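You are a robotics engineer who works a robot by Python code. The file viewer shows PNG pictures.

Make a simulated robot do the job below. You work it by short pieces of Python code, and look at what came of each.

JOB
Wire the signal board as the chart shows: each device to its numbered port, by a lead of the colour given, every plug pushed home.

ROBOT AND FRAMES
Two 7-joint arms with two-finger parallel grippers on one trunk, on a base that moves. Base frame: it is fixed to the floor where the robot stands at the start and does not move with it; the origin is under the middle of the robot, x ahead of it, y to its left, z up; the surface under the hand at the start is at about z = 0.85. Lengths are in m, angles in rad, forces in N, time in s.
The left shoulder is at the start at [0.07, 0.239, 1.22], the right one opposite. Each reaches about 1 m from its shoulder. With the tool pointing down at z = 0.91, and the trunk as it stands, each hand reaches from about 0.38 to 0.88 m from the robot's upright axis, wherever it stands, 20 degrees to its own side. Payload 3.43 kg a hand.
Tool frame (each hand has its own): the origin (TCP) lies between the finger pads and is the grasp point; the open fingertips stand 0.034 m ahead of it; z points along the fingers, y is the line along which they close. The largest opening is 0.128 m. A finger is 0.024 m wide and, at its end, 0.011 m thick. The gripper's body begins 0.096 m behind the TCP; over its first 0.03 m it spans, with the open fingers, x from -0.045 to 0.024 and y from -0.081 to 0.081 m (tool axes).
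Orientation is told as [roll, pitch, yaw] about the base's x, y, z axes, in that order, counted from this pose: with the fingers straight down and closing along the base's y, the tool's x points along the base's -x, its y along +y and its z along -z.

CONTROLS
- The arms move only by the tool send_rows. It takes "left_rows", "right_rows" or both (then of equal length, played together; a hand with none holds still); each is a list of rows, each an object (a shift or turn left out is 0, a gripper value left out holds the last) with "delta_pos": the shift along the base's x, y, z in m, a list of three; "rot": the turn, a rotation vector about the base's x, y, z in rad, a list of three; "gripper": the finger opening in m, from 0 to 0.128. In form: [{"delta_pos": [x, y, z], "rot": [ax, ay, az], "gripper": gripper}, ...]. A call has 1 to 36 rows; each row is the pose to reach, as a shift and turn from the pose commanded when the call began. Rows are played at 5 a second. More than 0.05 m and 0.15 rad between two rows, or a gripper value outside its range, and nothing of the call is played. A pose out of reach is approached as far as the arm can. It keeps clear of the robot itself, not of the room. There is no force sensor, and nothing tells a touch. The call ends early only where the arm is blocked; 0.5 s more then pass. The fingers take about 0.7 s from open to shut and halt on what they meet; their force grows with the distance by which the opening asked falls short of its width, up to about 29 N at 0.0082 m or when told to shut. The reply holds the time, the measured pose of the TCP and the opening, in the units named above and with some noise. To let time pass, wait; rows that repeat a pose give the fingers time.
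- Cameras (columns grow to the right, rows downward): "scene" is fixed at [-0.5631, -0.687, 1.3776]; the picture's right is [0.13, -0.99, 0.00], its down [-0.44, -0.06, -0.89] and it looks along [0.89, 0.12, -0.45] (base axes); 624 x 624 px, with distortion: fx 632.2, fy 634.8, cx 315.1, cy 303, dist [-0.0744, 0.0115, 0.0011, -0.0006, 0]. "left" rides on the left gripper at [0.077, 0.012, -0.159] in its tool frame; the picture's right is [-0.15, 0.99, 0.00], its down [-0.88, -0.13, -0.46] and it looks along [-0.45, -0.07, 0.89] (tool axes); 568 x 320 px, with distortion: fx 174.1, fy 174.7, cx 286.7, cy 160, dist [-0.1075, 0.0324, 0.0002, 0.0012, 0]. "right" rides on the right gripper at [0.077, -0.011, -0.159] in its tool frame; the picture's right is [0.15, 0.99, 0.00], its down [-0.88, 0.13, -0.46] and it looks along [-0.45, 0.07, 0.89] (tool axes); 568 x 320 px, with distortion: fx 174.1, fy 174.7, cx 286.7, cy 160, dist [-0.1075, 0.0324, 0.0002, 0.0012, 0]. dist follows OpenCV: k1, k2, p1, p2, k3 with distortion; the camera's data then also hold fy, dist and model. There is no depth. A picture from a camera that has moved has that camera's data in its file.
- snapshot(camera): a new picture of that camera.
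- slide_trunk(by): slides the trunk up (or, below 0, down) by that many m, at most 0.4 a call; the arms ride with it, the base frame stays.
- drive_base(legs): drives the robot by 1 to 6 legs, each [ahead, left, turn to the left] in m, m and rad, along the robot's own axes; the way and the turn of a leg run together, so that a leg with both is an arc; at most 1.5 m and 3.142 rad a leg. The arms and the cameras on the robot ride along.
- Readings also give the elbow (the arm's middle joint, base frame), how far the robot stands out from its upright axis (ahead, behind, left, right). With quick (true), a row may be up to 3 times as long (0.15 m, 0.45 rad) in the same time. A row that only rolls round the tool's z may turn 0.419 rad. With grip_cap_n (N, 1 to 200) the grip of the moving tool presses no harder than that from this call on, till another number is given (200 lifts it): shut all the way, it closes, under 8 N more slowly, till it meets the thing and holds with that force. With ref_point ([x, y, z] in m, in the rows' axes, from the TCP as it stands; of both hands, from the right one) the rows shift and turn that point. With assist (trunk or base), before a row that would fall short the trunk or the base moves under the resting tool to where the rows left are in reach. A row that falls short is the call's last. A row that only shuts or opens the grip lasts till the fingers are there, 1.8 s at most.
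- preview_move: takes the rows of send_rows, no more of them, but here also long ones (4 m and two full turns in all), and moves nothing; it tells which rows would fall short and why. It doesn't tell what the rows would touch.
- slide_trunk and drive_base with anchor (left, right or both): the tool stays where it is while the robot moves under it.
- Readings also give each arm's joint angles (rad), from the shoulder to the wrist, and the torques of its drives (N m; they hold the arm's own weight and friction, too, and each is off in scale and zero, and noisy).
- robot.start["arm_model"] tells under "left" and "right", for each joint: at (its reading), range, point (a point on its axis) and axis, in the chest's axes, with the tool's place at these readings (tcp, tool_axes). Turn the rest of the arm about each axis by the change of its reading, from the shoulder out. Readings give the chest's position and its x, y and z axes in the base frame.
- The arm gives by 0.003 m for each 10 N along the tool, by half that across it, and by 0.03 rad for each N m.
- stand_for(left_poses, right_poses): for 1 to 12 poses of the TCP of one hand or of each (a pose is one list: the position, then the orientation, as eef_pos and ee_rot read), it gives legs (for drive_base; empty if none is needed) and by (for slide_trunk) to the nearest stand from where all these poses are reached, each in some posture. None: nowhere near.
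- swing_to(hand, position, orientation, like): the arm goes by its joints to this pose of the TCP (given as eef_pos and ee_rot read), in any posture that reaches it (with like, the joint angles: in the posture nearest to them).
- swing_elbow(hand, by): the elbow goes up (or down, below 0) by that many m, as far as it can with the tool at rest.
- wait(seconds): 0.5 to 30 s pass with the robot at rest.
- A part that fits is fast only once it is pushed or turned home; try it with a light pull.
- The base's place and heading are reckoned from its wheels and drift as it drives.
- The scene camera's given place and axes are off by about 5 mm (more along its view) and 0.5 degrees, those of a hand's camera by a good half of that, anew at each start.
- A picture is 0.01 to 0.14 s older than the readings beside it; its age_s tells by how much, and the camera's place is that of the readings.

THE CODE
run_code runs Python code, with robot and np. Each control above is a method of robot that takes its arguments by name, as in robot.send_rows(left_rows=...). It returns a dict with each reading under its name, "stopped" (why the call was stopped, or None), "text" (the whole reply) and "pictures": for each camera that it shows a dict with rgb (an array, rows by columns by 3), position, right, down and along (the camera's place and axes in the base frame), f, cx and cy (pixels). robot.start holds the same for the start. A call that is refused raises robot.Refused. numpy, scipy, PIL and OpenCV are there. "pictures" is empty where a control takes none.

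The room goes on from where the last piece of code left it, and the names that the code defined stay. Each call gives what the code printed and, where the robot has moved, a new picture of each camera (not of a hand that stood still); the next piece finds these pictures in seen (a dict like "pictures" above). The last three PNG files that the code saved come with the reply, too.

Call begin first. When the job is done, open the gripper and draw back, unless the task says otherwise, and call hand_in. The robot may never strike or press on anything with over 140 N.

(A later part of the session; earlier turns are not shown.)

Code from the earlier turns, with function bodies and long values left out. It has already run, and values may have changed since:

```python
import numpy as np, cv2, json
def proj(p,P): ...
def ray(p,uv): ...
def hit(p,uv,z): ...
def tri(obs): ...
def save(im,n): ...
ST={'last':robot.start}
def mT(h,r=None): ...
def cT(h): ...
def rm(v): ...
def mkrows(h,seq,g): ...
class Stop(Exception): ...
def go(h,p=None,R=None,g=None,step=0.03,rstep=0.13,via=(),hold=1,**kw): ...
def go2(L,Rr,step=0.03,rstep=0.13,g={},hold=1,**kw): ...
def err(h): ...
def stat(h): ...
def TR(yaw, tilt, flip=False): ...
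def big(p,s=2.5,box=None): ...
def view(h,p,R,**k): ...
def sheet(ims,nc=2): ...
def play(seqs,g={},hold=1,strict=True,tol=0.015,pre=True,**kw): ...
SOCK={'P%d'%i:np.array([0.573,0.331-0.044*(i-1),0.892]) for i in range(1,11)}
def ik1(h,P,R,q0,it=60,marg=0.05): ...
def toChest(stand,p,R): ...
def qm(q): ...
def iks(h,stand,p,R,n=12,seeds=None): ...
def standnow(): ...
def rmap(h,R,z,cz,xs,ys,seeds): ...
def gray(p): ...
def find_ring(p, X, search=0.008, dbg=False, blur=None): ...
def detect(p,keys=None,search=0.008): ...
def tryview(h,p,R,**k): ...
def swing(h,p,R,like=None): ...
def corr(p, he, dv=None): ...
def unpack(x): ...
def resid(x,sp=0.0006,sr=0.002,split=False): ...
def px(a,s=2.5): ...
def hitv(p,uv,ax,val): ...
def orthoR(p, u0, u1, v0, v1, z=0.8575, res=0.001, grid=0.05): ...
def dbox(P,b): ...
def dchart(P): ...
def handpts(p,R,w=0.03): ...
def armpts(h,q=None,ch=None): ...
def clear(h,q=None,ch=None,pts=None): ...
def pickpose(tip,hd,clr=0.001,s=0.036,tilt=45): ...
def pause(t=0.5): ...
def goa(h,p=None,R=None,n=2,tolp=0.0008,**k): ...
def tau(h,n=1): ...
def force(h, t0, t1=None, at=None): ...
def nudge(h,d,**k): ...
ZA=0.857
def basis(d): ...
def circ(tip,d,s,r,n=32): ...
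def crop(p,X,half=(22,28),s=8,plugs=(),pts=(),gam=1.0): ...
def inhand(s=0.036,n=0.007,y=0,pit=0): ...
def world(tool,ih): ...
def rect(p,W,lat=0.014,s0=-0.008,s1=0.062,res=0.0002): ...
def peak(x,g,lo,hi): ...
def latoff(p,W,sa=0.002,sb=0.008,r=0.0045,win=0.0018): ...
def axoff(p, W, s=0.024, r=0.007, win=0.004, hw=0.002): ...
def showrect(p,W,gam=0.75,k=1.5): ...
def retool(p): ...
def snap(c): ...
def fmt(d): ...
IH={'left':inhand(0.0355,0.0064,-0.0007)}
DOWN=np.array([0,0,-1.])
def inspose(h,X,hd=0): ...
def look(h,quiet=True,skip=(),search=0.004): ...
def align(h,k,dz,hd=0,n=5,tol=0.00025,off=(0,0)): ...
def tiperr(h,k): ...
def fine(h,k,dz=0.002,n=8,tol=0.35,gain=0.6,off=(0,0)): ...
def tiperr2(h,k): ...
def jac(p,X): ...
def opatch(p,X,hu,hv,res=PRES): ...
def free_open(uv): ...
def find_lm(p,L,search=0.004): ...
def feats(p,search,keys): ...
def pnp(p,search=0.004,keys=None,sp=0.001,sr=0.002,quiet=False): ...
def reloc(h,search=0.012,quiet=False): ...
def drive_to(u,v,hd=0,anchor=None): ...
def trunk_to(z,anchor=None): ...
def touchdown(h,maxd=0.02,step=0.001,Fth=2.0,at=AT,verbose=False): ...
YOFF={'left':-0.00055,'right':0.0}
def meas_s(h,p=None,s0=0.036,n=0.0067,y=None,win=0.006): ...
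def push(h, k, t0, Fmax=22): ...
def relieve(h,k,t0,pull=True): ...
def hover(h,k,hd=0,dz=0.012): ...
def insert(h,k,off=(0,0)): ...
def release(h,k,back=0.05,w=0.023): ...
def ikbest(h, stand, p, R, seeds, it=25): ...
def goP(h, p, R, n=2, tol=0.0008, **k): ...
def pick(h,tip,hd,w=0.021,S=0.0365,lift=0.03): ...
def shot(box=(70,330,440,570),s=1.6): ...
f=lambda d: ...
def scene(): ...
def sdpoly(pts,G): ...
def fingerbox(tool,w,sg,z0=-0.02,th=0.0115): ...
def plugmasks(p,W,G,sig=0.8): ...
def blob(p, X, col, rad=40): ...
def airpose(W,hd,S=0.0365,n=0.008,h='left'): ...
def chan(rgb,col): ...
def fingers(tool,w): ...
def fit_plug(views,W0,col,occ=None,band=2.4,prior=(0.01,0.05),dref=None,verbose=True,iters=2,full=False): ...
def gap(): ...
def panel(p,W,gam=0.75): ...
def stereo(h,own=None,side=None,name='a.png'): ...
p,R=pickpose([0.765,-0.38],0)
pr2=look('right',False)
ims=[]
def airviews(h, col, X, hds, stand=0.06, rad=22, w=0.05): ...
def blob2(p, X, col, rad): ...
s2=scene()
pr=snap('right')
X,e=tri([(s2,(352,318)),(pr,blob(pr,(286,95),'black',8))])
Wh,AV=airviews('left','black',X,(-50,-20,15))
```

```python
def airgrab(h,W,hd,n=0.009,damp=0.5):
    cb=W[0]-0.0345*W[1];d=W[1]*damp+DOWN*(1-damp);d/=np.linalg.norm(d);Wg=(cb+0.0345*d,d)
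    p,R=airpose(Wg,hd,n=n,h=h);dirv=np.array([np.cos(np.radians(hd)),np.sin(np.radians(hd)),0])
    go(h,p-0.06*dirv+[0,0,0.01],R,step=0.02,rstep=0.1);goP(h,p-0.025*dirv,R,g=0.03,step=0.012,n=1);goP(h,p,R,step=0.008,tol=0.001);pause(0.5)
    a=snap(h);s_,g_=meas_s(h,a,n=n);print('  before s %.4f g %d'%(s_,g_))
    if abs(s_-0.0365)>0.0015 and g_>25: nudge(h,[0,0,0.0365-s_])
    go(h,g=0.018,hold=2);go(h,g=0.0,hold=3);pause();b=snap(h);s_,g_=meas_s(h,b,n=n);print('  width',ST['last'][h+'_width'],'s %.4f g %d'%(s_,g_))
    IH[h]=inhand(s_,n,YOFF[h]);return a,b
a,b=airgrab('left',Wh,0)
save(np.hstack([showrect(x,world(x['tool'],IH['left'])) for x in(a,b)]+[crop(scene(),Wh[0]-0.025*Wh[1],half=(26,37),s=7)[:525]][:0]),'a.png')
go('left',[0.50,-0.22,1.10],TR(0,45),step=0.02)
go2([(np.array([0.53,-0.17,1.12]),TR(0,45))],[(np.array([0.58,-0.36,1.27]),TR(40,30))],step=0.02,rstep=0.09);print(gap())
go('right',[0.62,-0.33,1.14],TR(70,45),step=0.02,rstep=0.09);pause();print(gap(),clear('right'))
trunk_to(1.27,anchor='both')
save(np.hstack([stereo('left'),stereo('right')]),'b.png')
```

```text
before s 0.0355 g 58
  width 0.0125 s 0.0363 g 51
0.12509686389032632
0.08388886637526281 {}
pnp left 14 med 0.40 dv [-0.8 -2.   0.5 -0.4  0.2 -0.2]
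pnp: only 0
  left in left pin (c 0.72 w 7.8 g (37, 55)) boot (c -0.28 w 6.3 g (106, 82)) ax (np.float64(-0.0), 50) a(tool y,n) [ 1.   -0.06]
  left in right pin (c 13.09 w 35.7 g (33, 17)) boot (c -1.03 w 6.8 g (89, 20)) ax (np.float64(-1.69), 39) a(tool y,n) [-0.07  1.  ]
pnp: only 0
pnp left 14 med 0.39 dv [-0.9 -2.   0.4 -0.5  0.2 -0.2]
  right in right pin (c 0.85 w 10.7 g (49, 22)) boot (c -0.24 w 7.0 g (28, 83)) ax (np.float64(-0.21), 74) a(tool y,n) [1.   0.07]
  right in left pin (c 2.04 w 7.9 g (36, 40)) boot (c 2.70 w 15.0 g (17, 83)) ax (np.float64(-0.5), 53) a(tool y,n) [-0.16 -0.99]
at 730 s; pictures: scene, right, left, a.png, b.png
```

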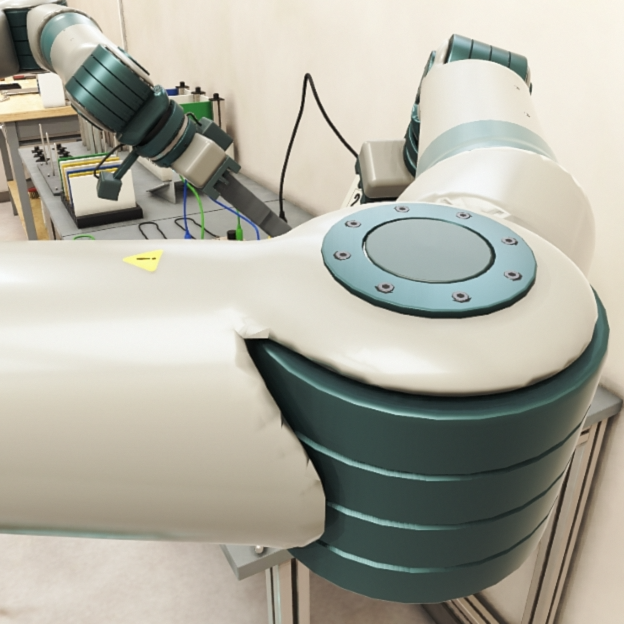

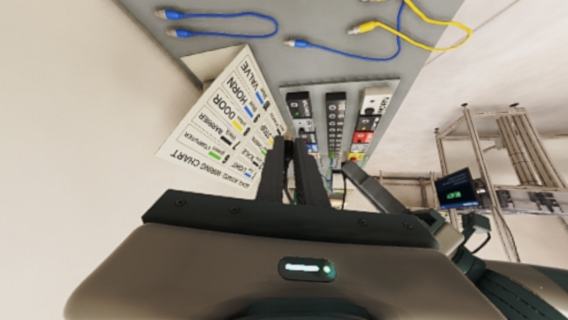

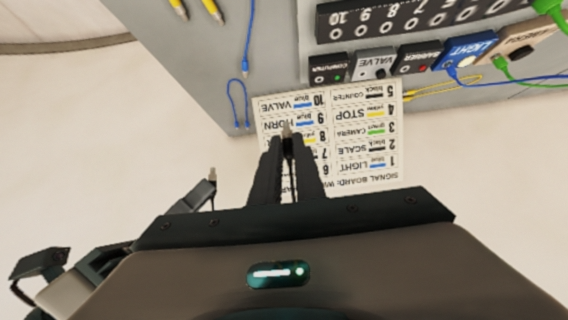

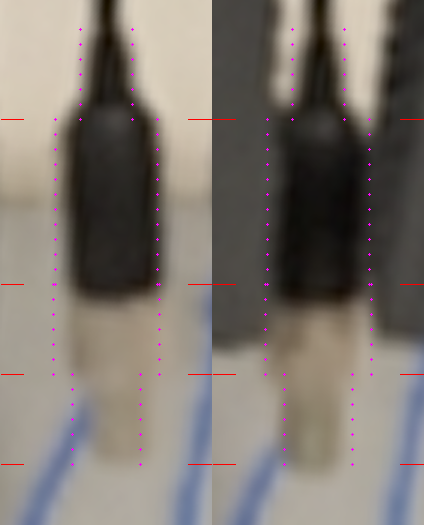

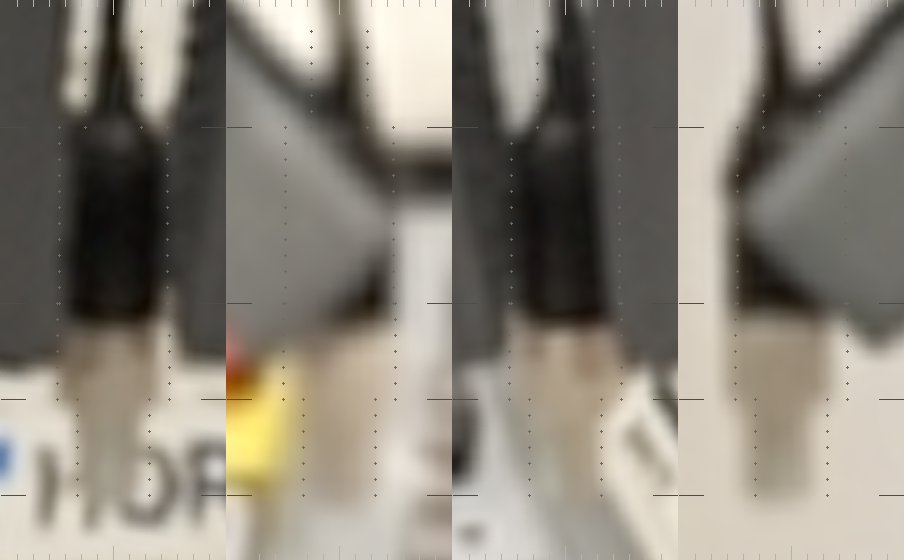

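```python
drive_to(-0.14,-0.03)
go2([(np.array([0.52,0.08,1.04]),TR(0,45))],[(np.array([0.62,-0.07,1.05]),TR(70,45))],step=0.02);pause();reloc('left',0.012)
go2([(np.array([0.535,0.08,0.99]),TR(0,45))],[(np.array([0.65,-0.04,1.0]),TR(70,45))],step=0.02);pause();print(gap(),clear('left'),clear('right'))
pl=look('left',False);pr=look('right',False)
save(np.hstack([stereo('left',pl,pr),stereo('right',pr,pl)]),'b.png')
```

```text
stand [-0.1444 -0.0356  0.6338  1.2705]  
pnp left 21 med 0.30 dv [-0.4 -0.5  1.2  0.8  5.1  1.1]
0.06588125320299879 {} {}
pnp left 24 med 0.43 dv [-0.3 -1.8  1.8  0.1  0.1  0.6]
pnp right 13 med 0.45 dv [ 0.3  0.1  0.9  0.   1.6 -0.2]
  left in left pin (c -0.38 w 6.4 g (69, 12)) boot (c -0.13 w 6.5 g (102, 67)) ax (np.float64(-0.02), 39) a(tool y,n) [ 1.   -0.06]
  left in right pin (c -1.69 w 7.5 g (31, 31)) boot (c -0.26 w 9.7 g (72, 12)) ax (np.float64(-1.06), 36) a(tool y,n) [-0.16  0.99]
  right in right pin (c -1.26 w 8.6 g (23, 18)) boot (c -0.30 w 7.1 g (24, 88)) ax (np.float64(-0.19), 58) a(tool y,n) [1.   0.07]
  right in left pin (c -0.65 w 8.3 g (58, 51)) boot (c -1.03 w 7.5 g (15, 92)) ax (np.float64(0.46), 39) a(tool y,n) [-0. -1.]
at 738 s; pictures: scene, right, left, b.png
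```

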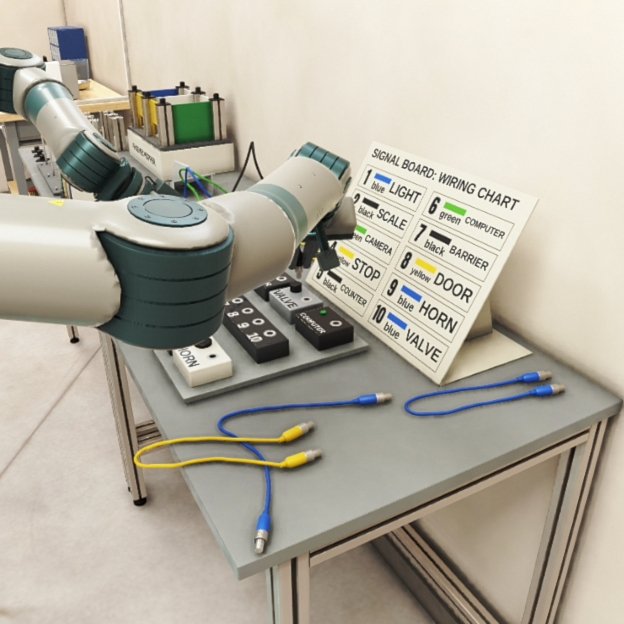

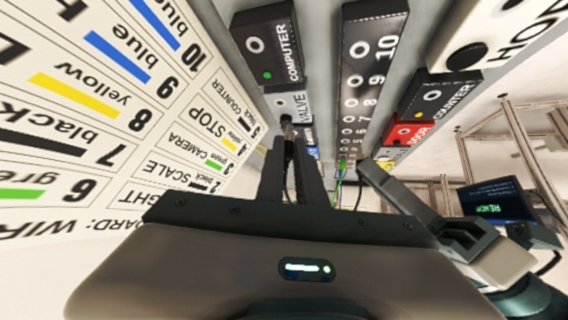

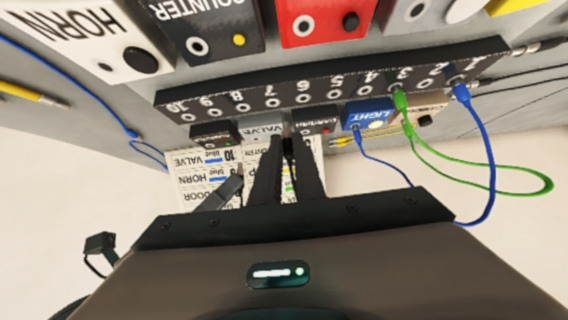

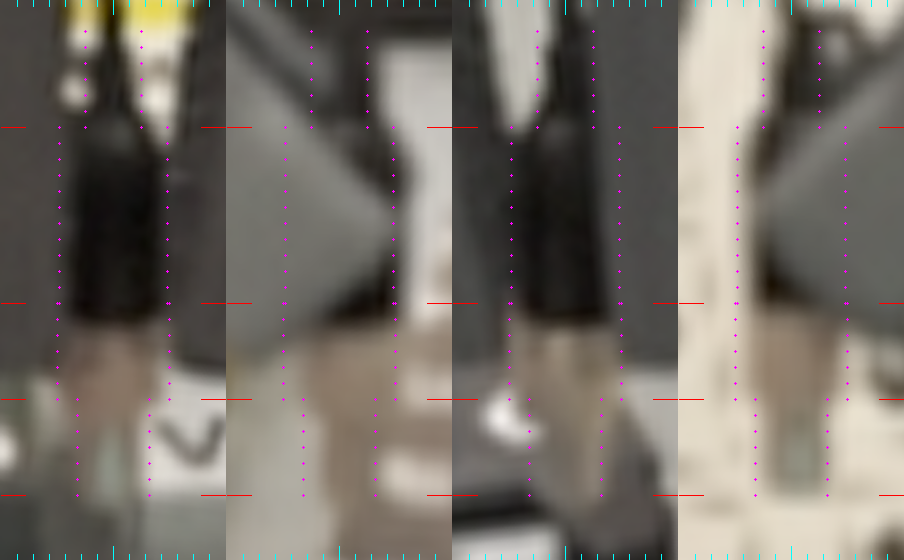

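```python
def setih(h,n6,n50,y=None,p=None):
    y=YOFF[h] if y is None else y*1e-3;n6*=1e-3;n50*=1e-3;pit=(n6-n50)/0.044;s=0.0365;p=p or snap(h)
    for i in range(2):
        n=n6-(s-0.006)*pit;o,g=axoff(p,world(p['tool'],inhand(s,n,y,pit)));s-=o*1e-3
    n=n6-(s-0.006)*pit;IH[h]=inhand(s,n,y,pit);print(h,'s %.4f n %.4f pit %.3f g %d'%(s,n,pit,g))
setih('left',7.2,7.8,0.1,pl);setih('right',7.65,7.75,-0.3,pr)
def to_hover(h,k,hd,dz=0.03,pre=(0,0,0.025),step=0.015):
    p,R=inspose(h,SOCK[k]+[0,0,dz],hd);go(h,p,R,step=step,via=[(p+np.array(pre),R)]);pause();print('gap %.3f'%gap(),clear(h));return hover(h,k,hd)
go('left',[0.47,0.16,1.02],step=0.02)
to_hover('right','BARRIER',70)
res=insert('right','BARRIER')
if res=='home':
    release('right','BARRIER',back=0.06);go('right',[0.62,-0.12,1.06],TR(70,45),step=0.02)
    p,W,lo=to_hover('left','P7',0,pre=(-0.03,0,0.02));save(stereo('left'),'b.png')
```

```text
left s 0.0369 n 0.0076 pit -0.014 g 38
right s 0.0373 n 0.0077 pit -0.002 g 58
gap 0.140 {'board': 0.099}
  hover BARRIER n 15 [-0.6  0.1 13.2] d [ 0.0003 -0.002  -1.    ] (c -0.42 w 9.9 g (7, 10)) (np.float64(-0.01), 44)
  fine [-0.56  0.09 11.21]
  fine [-0.56  0.06 -0.33]
  fine [0.42 0.37 0.36]
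  fine [ 0.49 -0.09 -0.22]
  fine [ 0.52 -0.09 -0.17]
  fine [-0.63  0.48  0.13]
  fine [ 0.21 -0.33 -0.37]
  fine [0.43 0.02 0.23]
  push BARRIER home 0.3,-0.2,0.6 F-1 | 0.2,-0.3,-1.2 F0 | -0.1,-0.1,-2.5 F1 | -0.2,0.0,-3.5 F2 | -0.2,0.0,-6.0 F3 | -0.1,-0.1,-7.2 F6 | -0.0,-0.1,-8.0 F9 | -0.0,-0.1,-11.6 F8 | -0.0,-0.0,-12.6 F11 | -0.0,0.0,-12.7 F15 slip -0.0 -0.0
  pull [1.4 1.5 3.2] [ -0.02  -0.13 -12.49] -0.03
insert BARRIER home
seated BARRIER (np.float64(-0.15), 24) 14
gap 0.121 {}
  hover P7 n 18 [ 0.7  0.1 12.8] d [ 0.0011 -0.0008 -1.    ] (c -0.80 w 8.6 g (18, 24)) (np.float64(0.07), 31)
pnp left 19 med 0.40 dv [-0.9 -1.1  1.6 -1.2 -0.4  1.2]
pnp right 13 med 0.45 dv [ 1.6 -0.5  1.  -0.4  0.3 -0.4]
  left in left pin (c -0.80 w 8.6 g (20, 25)) boot (c -0.05 w 7.8 g (120, 13)) ax (np.float64(0.08), 32) a(tool y,n) [ 1.   -0.06]
  left in right pin (c -1.78 w 8.7 g (11, 1)) boot (c 0.81 w 8.2 g (32, 13)) ax (np.float64(3.47), 10) a(tool y,n) [0.02 1.  ]
at 786 s; pictures: scene, right, left, b.png
```

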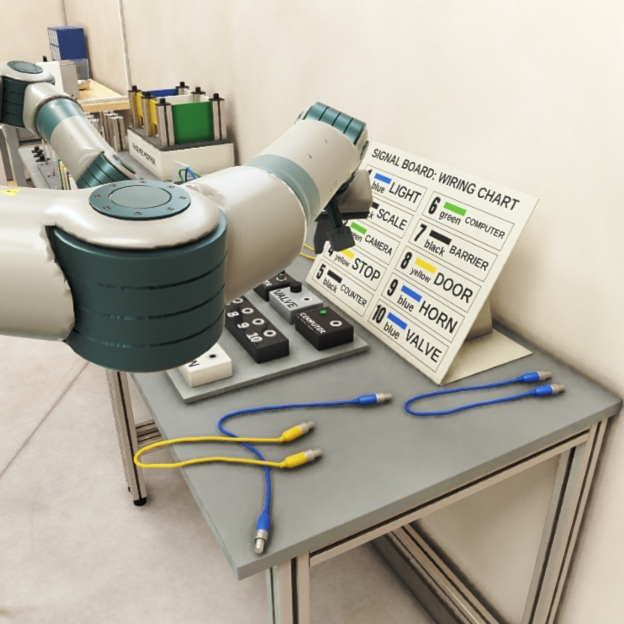

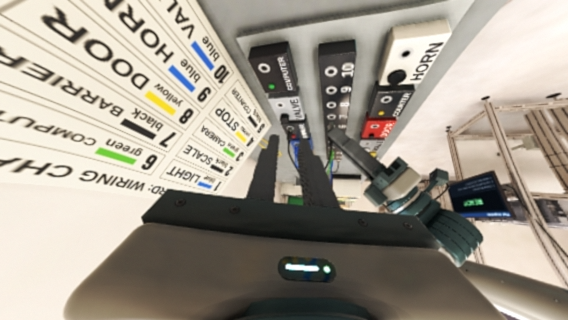

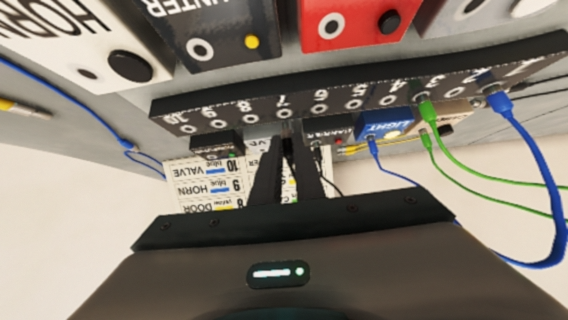

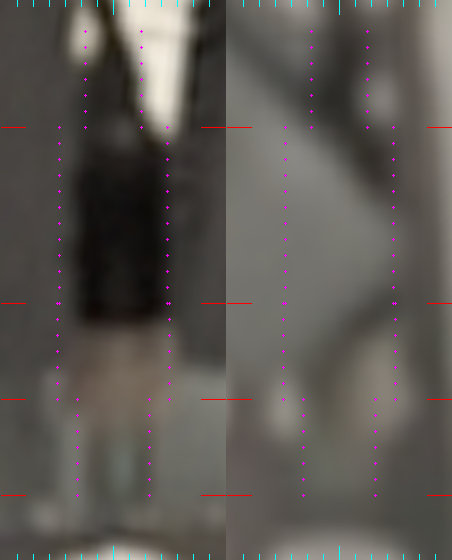

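```python
def shifty(h,mm): IH[h]=(IH[h][0]+[0,mm*1e-3,0],IH[h][1])
def insert(h,k,off=(0,0),tol=0.5):
    e=fine(h,k,off=off,tol=tol,gain=0.5,n=6);t0=tau(h,3);ST['t0']=t0
    res,log=push(h,k,t0)
    if res=='home':
        e=relieve(h,k,t0)
        if e[2]>-11.5: res='loose'
    elif res=='miss': nudge(h,[0,0,0.006],step=0.003)
    print('insert',k,res);return res
shifty('left',-0.6)
res=insert('left','P7')
if res=='home':
    p,Wp=release('left','P7',back=0.06)
    go('left',[0.38,0.12,1.12],TR(0,15),step=0.02)
    go('right',[0.35,-0.3,1.3],TR(30,0));pause()
    save(big(snap('scene'),3,(100,110,380,400)),'a.png')
```

```text
fine [ 0.73 -0.45 10.85]
  fine [ 0.32  0.28 -0.12]
  push P7 home 0.6,0.4,0.9 F4 | 0.3,-0.3,-0.3 F2 | -0.3,0.2,-1.5 F1 | 0.3,0.3,-2.9 F3 | 0.3,0.3,-5.7 F5 | 0.4,0.2,-6.9 F7 | 0.4,0.2,-8.2 F11 | 0.3,0.2,-11.7 F9 | 0.4,0.2,-12.5 F13 | 0.4,0.2,-12.6 F18 slip 0.09 -0.04
  pull [-4.   2.2  4. ] [  0.16   0.19 -12.47] -0.01
insert P7 home
seated P7 (np.float64(1.07), 36) 26
at 818 s; pictures: scene, right, left, a.png
```

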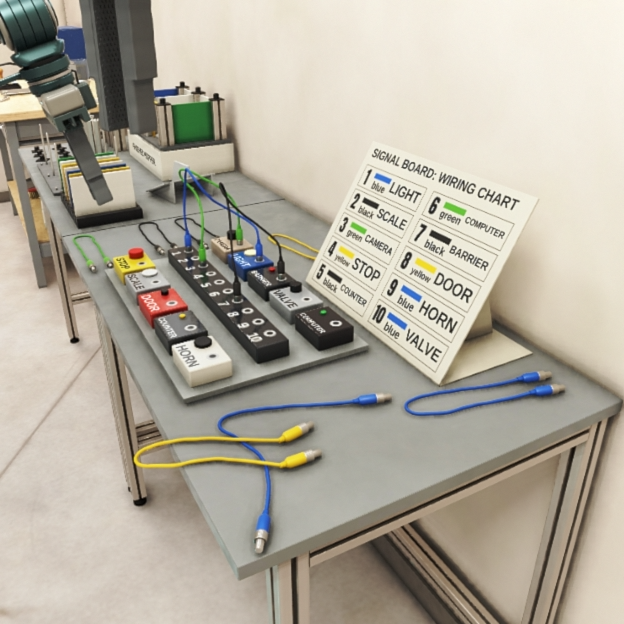

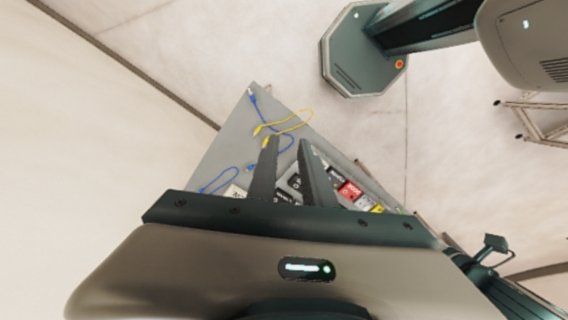

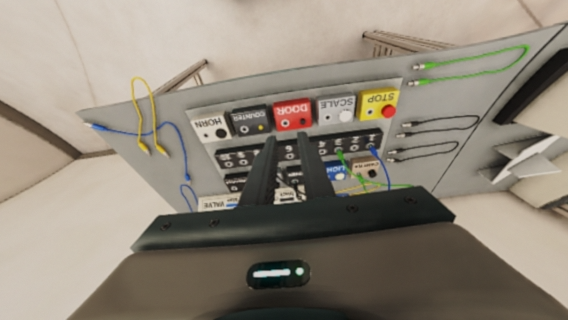

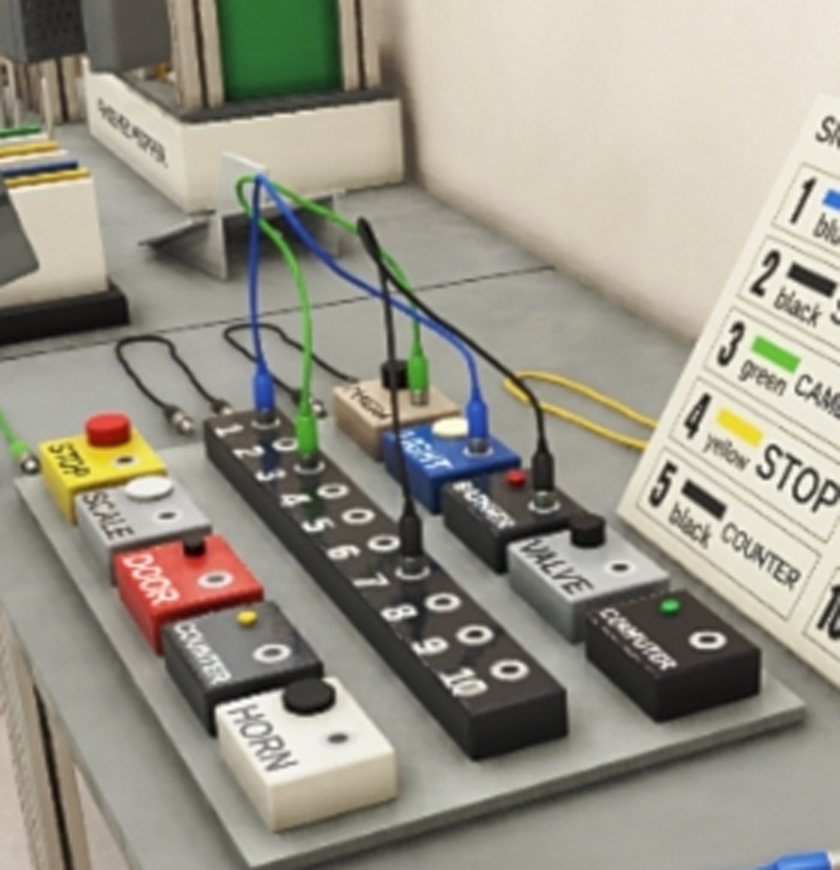

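```python
go('left',[0.30,0.2,1.2],TR(0,0))
trunk_to(1.34);drive_to(0.02,-0.08)
go('right',[0.66,-0.3,1.08],TR(0,35,True),g=0.03,via=[(np.array([0.55,-0.32,1.2]),TR(100,0))]);pause();reloc('right')
p,R=pickpose([0.915,-0.365],5);go('right',p+[-0.06,-0.01,0.09],R,g=0.09,step=0.02);pause();stat('right');print(clear('right'));pr2=look('right',False)
save(orthoR(pr2,0.72,0.98,-0.44,-0.22,z=ZA,res=0.0003,grid=0.01),'a.png')
print(hit(pr2,(0,0),0.85))
```

```text
stand [ 0.024  -0.0806  0.5307  1.3382]  
pnp right 22 med 0.40 dv [ 0.9  0.2  2.8  3.4  0.8 -0.6]
right p [ 0.804  -0.381   0.9726] z [ 0.7063  0.0618 -0.7053] x [0.7023 0.0644 0.7089] w 0.0904 err [ 0.4 -1.5 -0.9] [-0.002 -0.003  0.002] q [1.428, 0.819, -1.892, 1.639, 0.583, -0.737, -1.826] elb [ 0.4123 -0.6086  1.2819]
{}
pnp: only 0
[1.0438 0.2267 0.85  ]
at 834 s; pictures: scene, right, left, a.png
```

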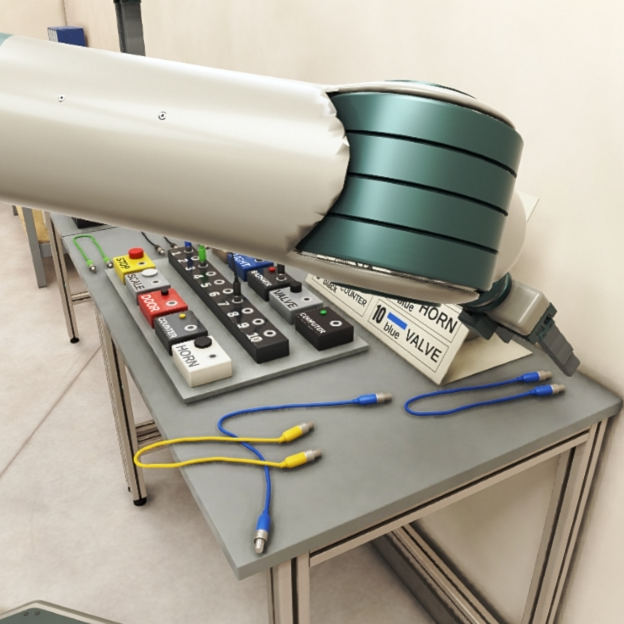

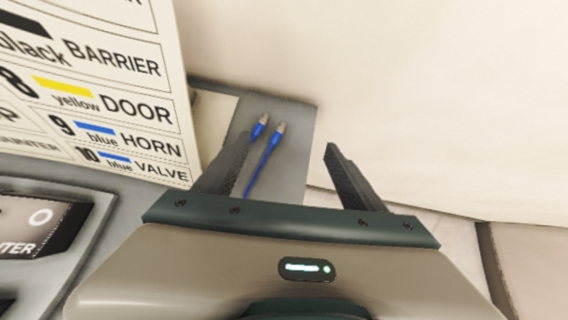

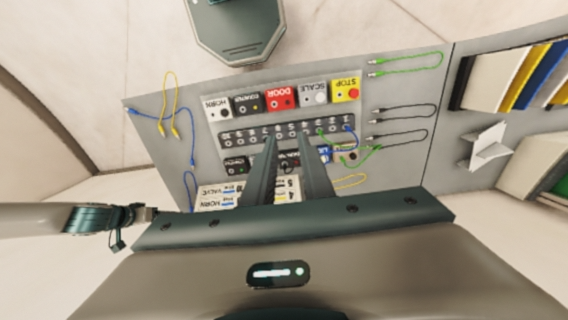

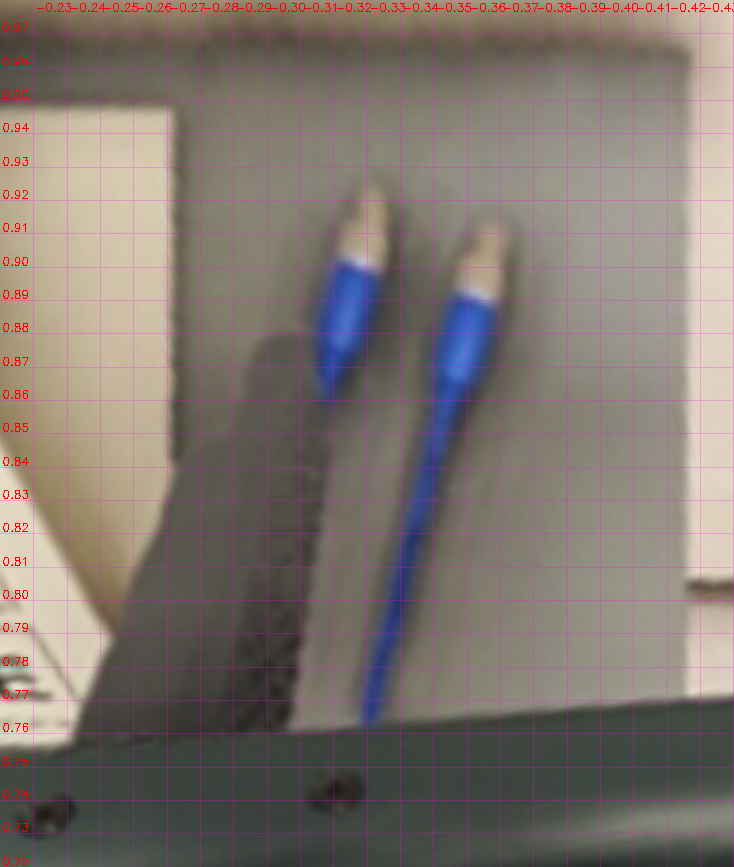

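```python
p,R=pickpose([0.914,-0.3585],2);print(clear('right',pts=handpts(p,R)))
go('right',p+[-0.035,-0.005,0.04],R,g=0.026,step=0.012)
b,c=pick('right',[0.914,-0.3585],2,w=0.026)
ims=[]
go('right',[0.70,-0.36,1.10],TR(0,25,True),step=0.015,rstep=0.08,via=[(cT('right')[0]+[-0.05,-0.005,0.05],cT('right')[1])]);shot((200,200,570,540),1.3)
go('right',[0.68,-0.34,1.26],TR(0,15,True),step=0.012,rstep=0.08);shot((200,200,570,540),1.3)
go('right',[0.68,-0.33,1.40],TR(0,15,True),step=0.008,rstep=0.08);shot((200,200,570,540),1.3)
stat('right');print(meas_s('right',n=0.007));save(np.hstack(ims),'a.png')
```

```text
{'table': 0.067, 'chart': 0.02}
  before: z 0.8543 s 0.0335 g 53 [ 0.6 -0.3 -0. ]
  adjusted s 0.0366 g 48
  touch z 0.8510 [ 1.3 -0.2 -4.6]
  picked width 0.0124 0.0124 s [ 0.0376 83.    ] [ 0.0376 80.    ]
right p [ 0.6796 -0.3305  1.4003] z [ 0.259   0.0004 -0.9659] x [0.9659 0.0053 0.259 ] w 0.0124 err [-0.4 -0.5  0.3] [-0.001 -0.     0.005] q [2.159, 0.698, -1.684, 1.566, 1.815, -1.669, -2.267] elb [ 0.3951 -0.5673  1.528 ]
(np.float64(0.037689999999999994), 83)
at 873 s; pictures: scene, right, a.png
```

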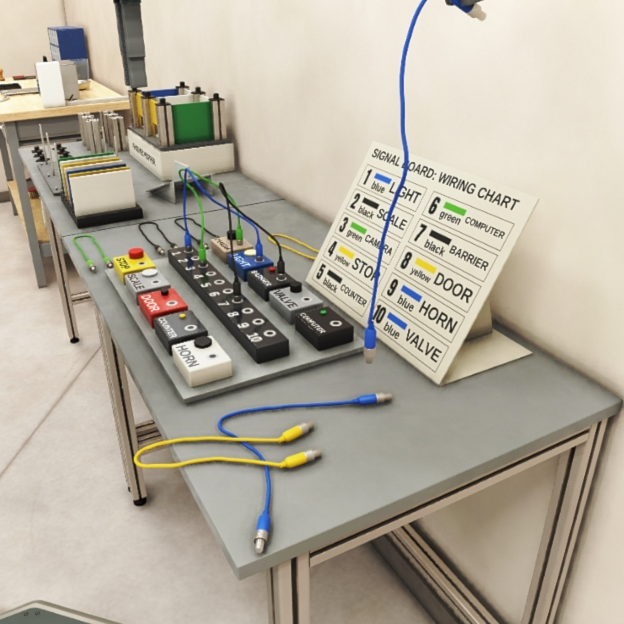

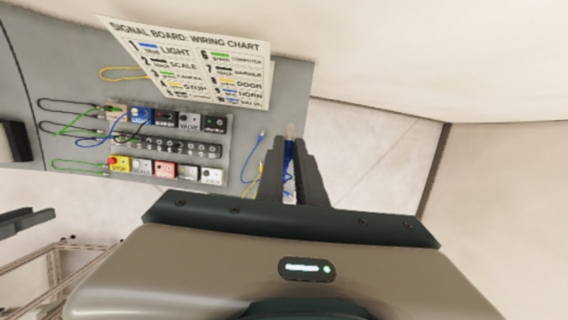

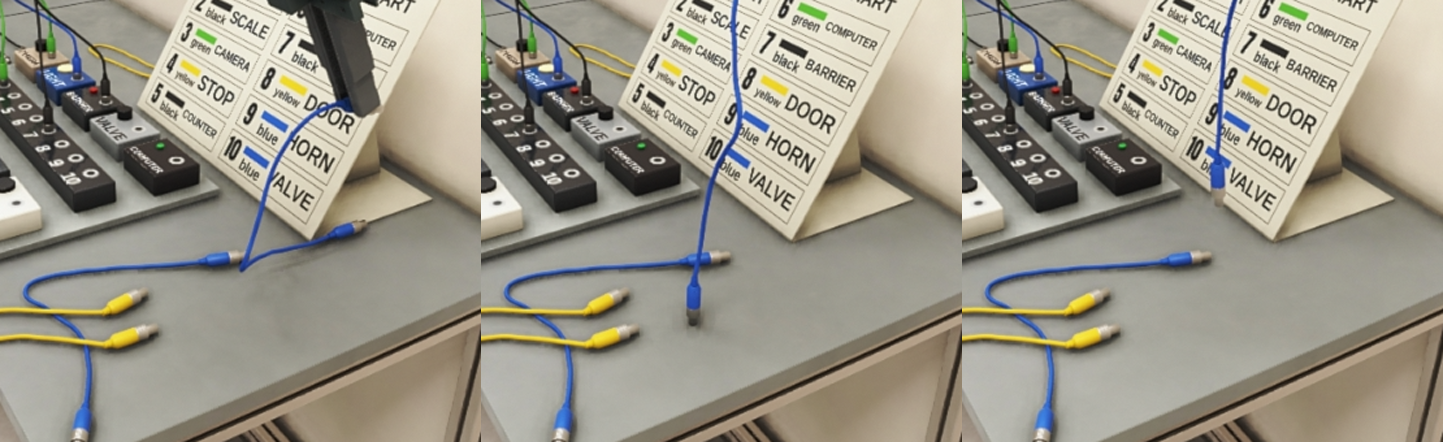

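```python
go('right',[0.50,-0.30,1.40],TR(0,15),step=0.01,rstep=0.08,via=[(np.array([0.59,-0.39,1.40]),TR(-90,0,True))])
drive_to(-0.12,-0.25,anchor='right')
go('left',[0.38,-0.12,1.14],TR(-40,30));pause(3);reloc('left')
def hangguess(holder,col):
    t,d=world(mT(holder),IH[holder]);b=-d*[1,1,0];b/=np.linalg.norm(b);return mT(holder)[0]+0.075*b+[0,0,-0.376]
X=hangguess('right','blue');s2=scene();pr=snap('right');print(X,tri([(s2,blob(s2,X,'blue',25)),(pr,blob(pr,X,'blue',8))]))
Wh,AV=airviews('left','blue',X,(-50,-20,15))
save(np.hstack([crop(x,Wh[0]-0.025*Wh[1],half=(22,32),s=6,plugs=[Wh]) for x in AV+[scene()]]),'a.png')
```

```text
stand [-0.1226 -0.2466  0.7496  1.3374]  
pnp left 15 med 0.28 dv [-0.9 -0.4  0.9 -0.6 -3.4 -0.3]
[ 0.5747 -0.3     1.0231] (array([ 0.5773, -0.3091,  1.0232]), [[0.3, -0.1], [0.1, -0.1]])
  tri [ 0.5794 -0.3091  1.0218] [[0.1, 0.3], [-0.0, -0.3]] 7
  tri [ 0.5783 -0.3081  1.0223] [[-0.1, 0.3], [0.3, -0.4], [-0.2, 0.0]] 6
  fit tip [ 0.5766 -0.3087  0.9871] d [-0.0479 -0.0091 -0.9988] rms 7.5
at 907 s; pictures: scene, right, left, a.png
```

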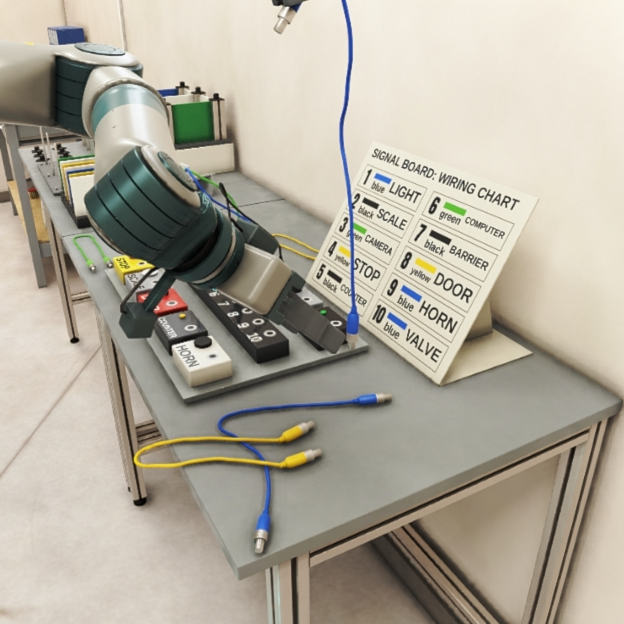

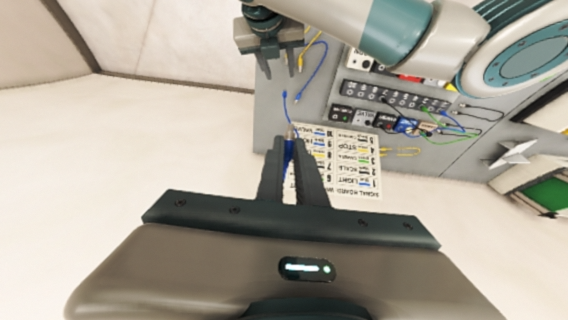

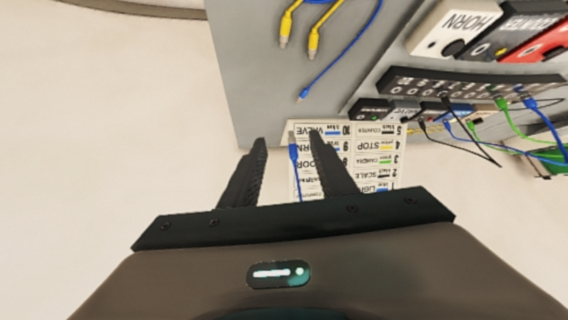

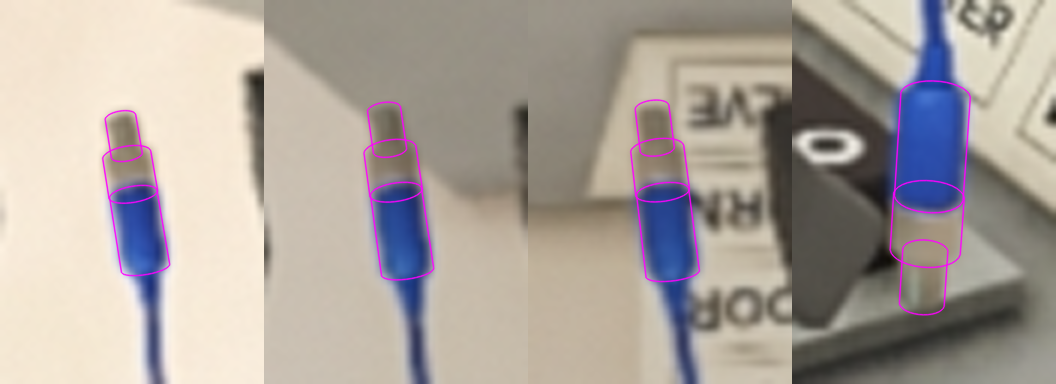

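```python
a,b=airgrab('left',Wh,0)
go('left',[0.50,-0.22,1.10],TR(0,45),step=0.02)
go2([(np.array([0.50,-0.15,1.12]),TR(0,45))],[(np.array([0.58,-0.33,1.27]),TR(40,30))],step=0.02,rstep=0.09);print(gap())
go('right',[0.60,-0.30,1.14],TR(70,45),step=0.02,rstep=0.09);pause();print(gap(),clear('right'))
drive_to(-0.14,-0.12);trunk_to(1.27,anchor='both')
go2([(np.array([0.51,-0.04,1.04]),TR(0,45))],[(np.array([0.62,-0.18,1.05]),TR(70,45))],step=0.02);pause();reloc('left',0.012)
go2([(np.array([0.51,-0.03,0.99]),TR(0,45))],[(np.array([0.63,-0.14,1.0]),TR(70,45))],step=0.02);pause();print(gap(),clear('left'),clear('right'))
pl=look('left',False);pr=look('right',False)
save(np.hstack([stereo('left',pl,pr),stereo('right',pr,pl)]),'b.png')
```

```text
before s 0.0375 g 59
  width 0.0123 s 0.0366 g 34
0.12275179352435367
0.07961912160565823 {}
stand [-0.1343 -0.1271  0.4563  1.3435]  
pnp left 14 med 0.40 dv [ 1.9 -0.5  2.4 -1.9  1.9 -0.6]
0.06744346416358496 {} {}
pnp left 17 med 0.56 dv [-0.6 -2.5 -2.1  2.2  0.  -1. ]
pnp right 8 med 0.47 dv [ 1.2 -2.4 -1.9  2.   1.5 -1.2]
  left in left pin (c -0.14 w 9.3 g (68, 32)) boot (c -0.29 w 6.3 g (94, 64)) ax (np.float64(-0.16), 31) a(tool y,n) [ 1.   -0.06]
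  left in right pin (c 0.91 w 9.0 g (42, 20)) boot (c 0.09 w 7.7 g (35, 17)) ax (np.float64(-0.94), 34) a(tool y,n) [-0.18  0.98]
  right in right pin (c 0.62 w 7.7 g (27, 63)) boot (c 0.65 w 4.6 g (17, 65)) ax (np.float64(-0.15), 47) a(tool y,n) [1.   0.07]
  right in left pin (c -3.33 w 12.3 g (36, 23)) boot (c -0.63 w 7.4 g (14, 38)) ax (np.float64(0.05), 47) a(tool y,n) [ 0.03 -1.  ]
at 937 s; pictures: scene, right, left, b.png
```

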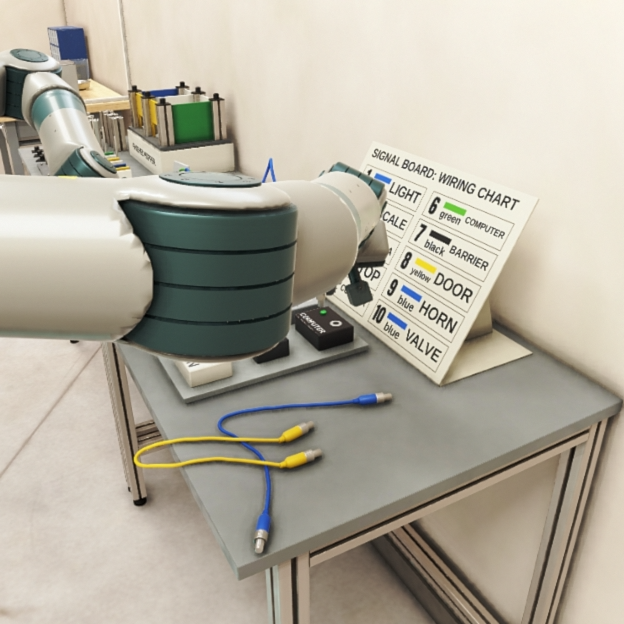

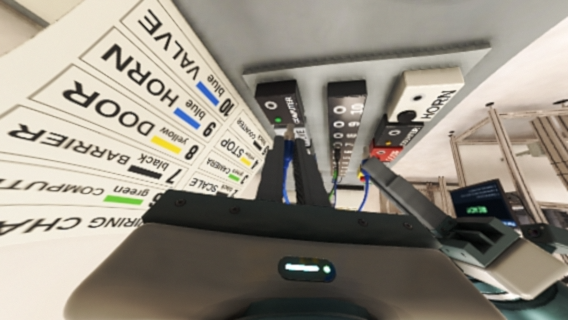

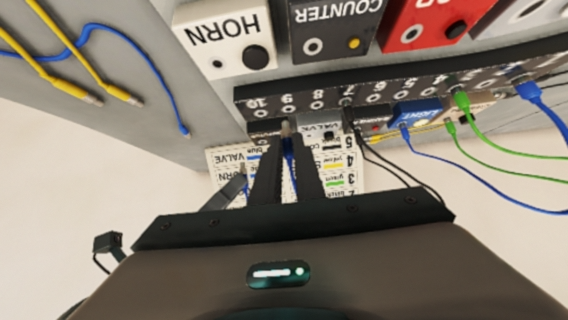

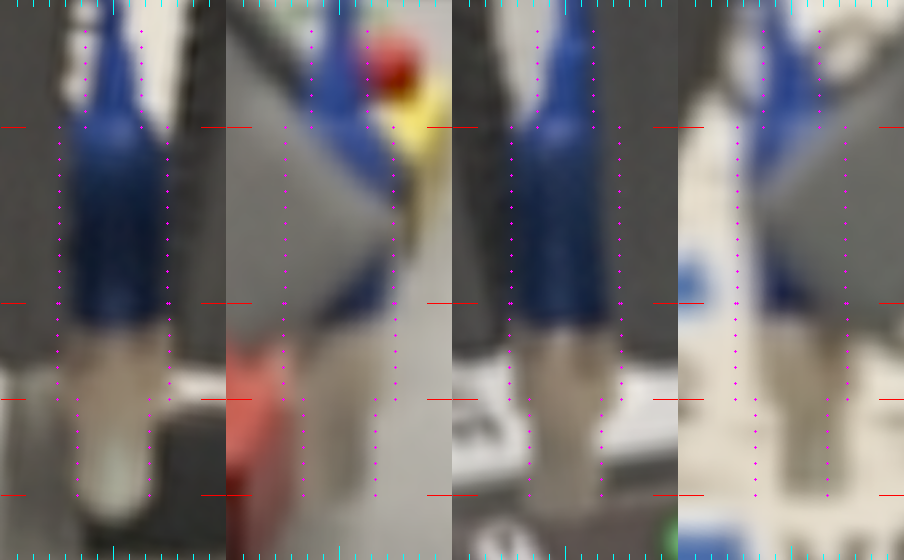

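```python
setih('left',9.4,8.6,-0.3,pl);setih('right',10.0,6.3,-0.1,pr)
p,R=inspose('right',SOCK['VALVE']+[-0.01,-0.09,0.05],70)
go2([(np.array([0.53,0.01,0.985]),TR(0,45))],[(p,R)],step=0.015);pause();print(gap())
pl=look('left',False);pr=look('right',False)
save(np.hstack([stereo('left',pl,pr),stereo('right',pr,pl)]),'b.png')
```

```text
left s 0.0368 n 0.0088 pit 0.018 g 32
right s 0.0377 n 0.0073 pit 0.084 g 50
0.0867263035315931
pnp left 19 med 0.47 dv [ 0.5 -1.5 -0.9  2.   1.  -1.3]
pnp right 10 med 0.47 dv [ 3.1 -0.2 -0.5  3.   0.8 -0.4]
  left in left pin (c 0.18 w 7.7 g (25, 48)) boot (c -0.32 w 6.3 g (86, 59)) ax (np.float64(-0.07), 30) a(tool y,n) [ 1.   -0.06]
  left in right pin (c 0.64 w 10.0 g (54, 22)) boot (c 0.74 w 7.4 g (54, 17)) ax (np.float64(-0.2), 35) a(tool y,n) [-0.22  0.98]
  right in right pin (c 0.41 w 7.2 g (27, 65)) boot (c 0.65 w 4.7 g (19, 61)) ax (np.float64(-0.02), 41) a(tool y,n) [1.   0.07]
  right in left pin (c 0.17 w 8.8 g (25, 35)) boot (c 0.25 w 5.3 g (31, 63)) ax (np.float64(0.9), 35) a(tool y,n) [ 0.03 -1.  ]
at 939 s; pictures: scene, right, left, b.png
```

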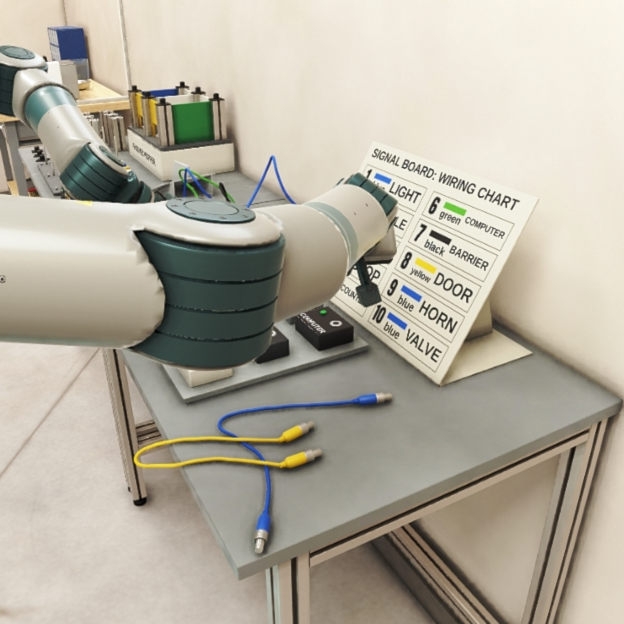

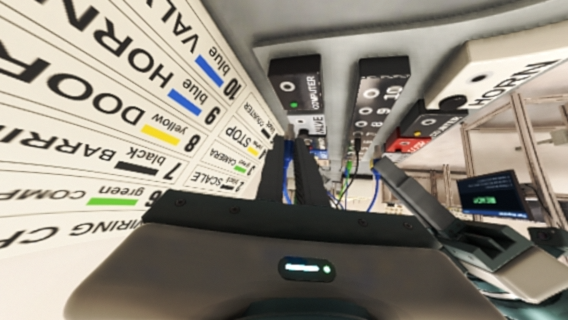

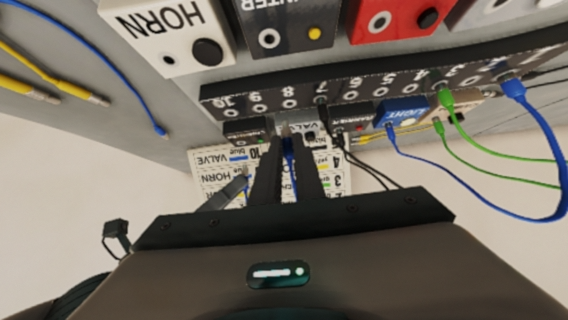

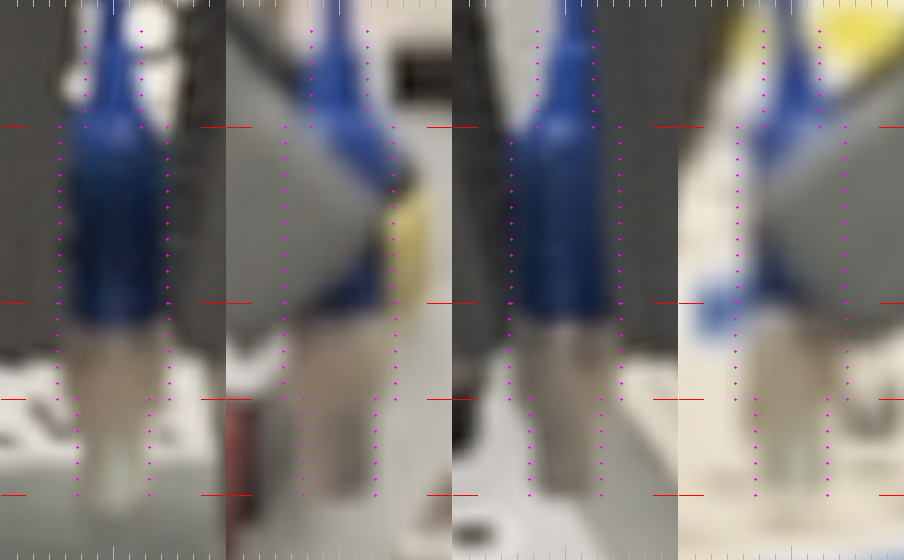

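```python
setih('left',9.7,8.8,-0.2,pl)
go('left',[0.46,0.02,1.02],step=0.02)
to_hover('right','VALVE',75)
res=insert('right','VALVE')
if res=='home':
    release('right','VALVE',back=0.06);go('right',[0.64,-0.25,1.06],TR(70,45),step=0.02)
    p,W,lo=to_hover('left','P10',0,pre=(-0.03,0,0.02));save(panel(p,W),'b.png')
    res=insert('left','P10')
    if res=='home':
        p,Wp=release('left','P10',back=0.06)
        go('left',[0.38,0.02,1.12],TR(0,15),step=0.02)
        go('right',[0.33,-0.33,1.35],TR(30,0));pause()
        save(big(snap('scene'),3,(100,110,380,400)),'a.png')
```

```text
left s 0.0367 n 0.0091 pit 0.020 g 29
gap 0.151 {'board': 0.097}
  hover VALVE n 7 [-0.  -1.4 11.9] d [-0.0006  0.0006 -1.    ] (c 0.60 w 8.8 g (46, 35)) (np.float64(0.01), 33)
  fine [ 0.   -1.45  9.95]
  fine [ 0.61 -0.55  0.66]
  fine [ 0.66 -0.66  0.58]
  fine [ 0.64 -0.62  0.58]
  fine [0.07 0.24 0.12]
  push VALVE home 0.2,-0.4,1.1 F0 | -0.2,0.3,-0.2 F0 | -0.1,-0.3,-1.9 F1 | -0.1,-0.3,-2.9 F2 | -0.1,-0.2,-5.8 F4 | -0.0,-0.3,-7.1 F5 | -0.1,-0.2,-8.2 F9 | -0.1,-0.1,-11.9 F8 | -0.1,0.0,-12.7 F11 | -0.1,-0.0,-12.7 F16 slip -0.02 0.07
  pull [-1.2  0.6  5.3] [ -0.13  -0.13 -12.58] 0.06
insert VALVE home
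seated VALVE (np.float64(0.54), 34) 7
gap 0.130 {'board': 0.097}
  hover P10 n 9 [ 0.4 -0.5 11.3] d [ 0.0033 -0.0011 -1.    ] (c -0.25 w 9.0 g (30, 18)) (np.float64(-0.14), 23)
  fine [ 0.42 -0.53  9.25]
  fine [1.38 0.17 0.66]
  fine [ 0.21 -0.36 -0.52]
  push P10 home -0.2,0.1,0.3 F1 | 0.3,0.4,-0.9 F0 | 0.4,0.0,-2.0 F0 | 0.4,0.1,-3.6 F2 | 0.4,0.0,-6.2 F2 | 0.5,0.0,-7.1 F6 | 0.5,0.0,-8.6 F10 | 0.5,-0.0,-12.1 F8 | 0.6,0.1,-12.9 F13 | 0.7,0.1,-13.1 F17 slip -0.24 0.05
  pull [-4.8  1.6  3.8] [  0.57   0.11 -13.01] 0.14
insert P10 home
seated P10 (np.float64(0.43), 21) 13
at 1015 s; pictures: scene, right, left, b.png, a.png
```

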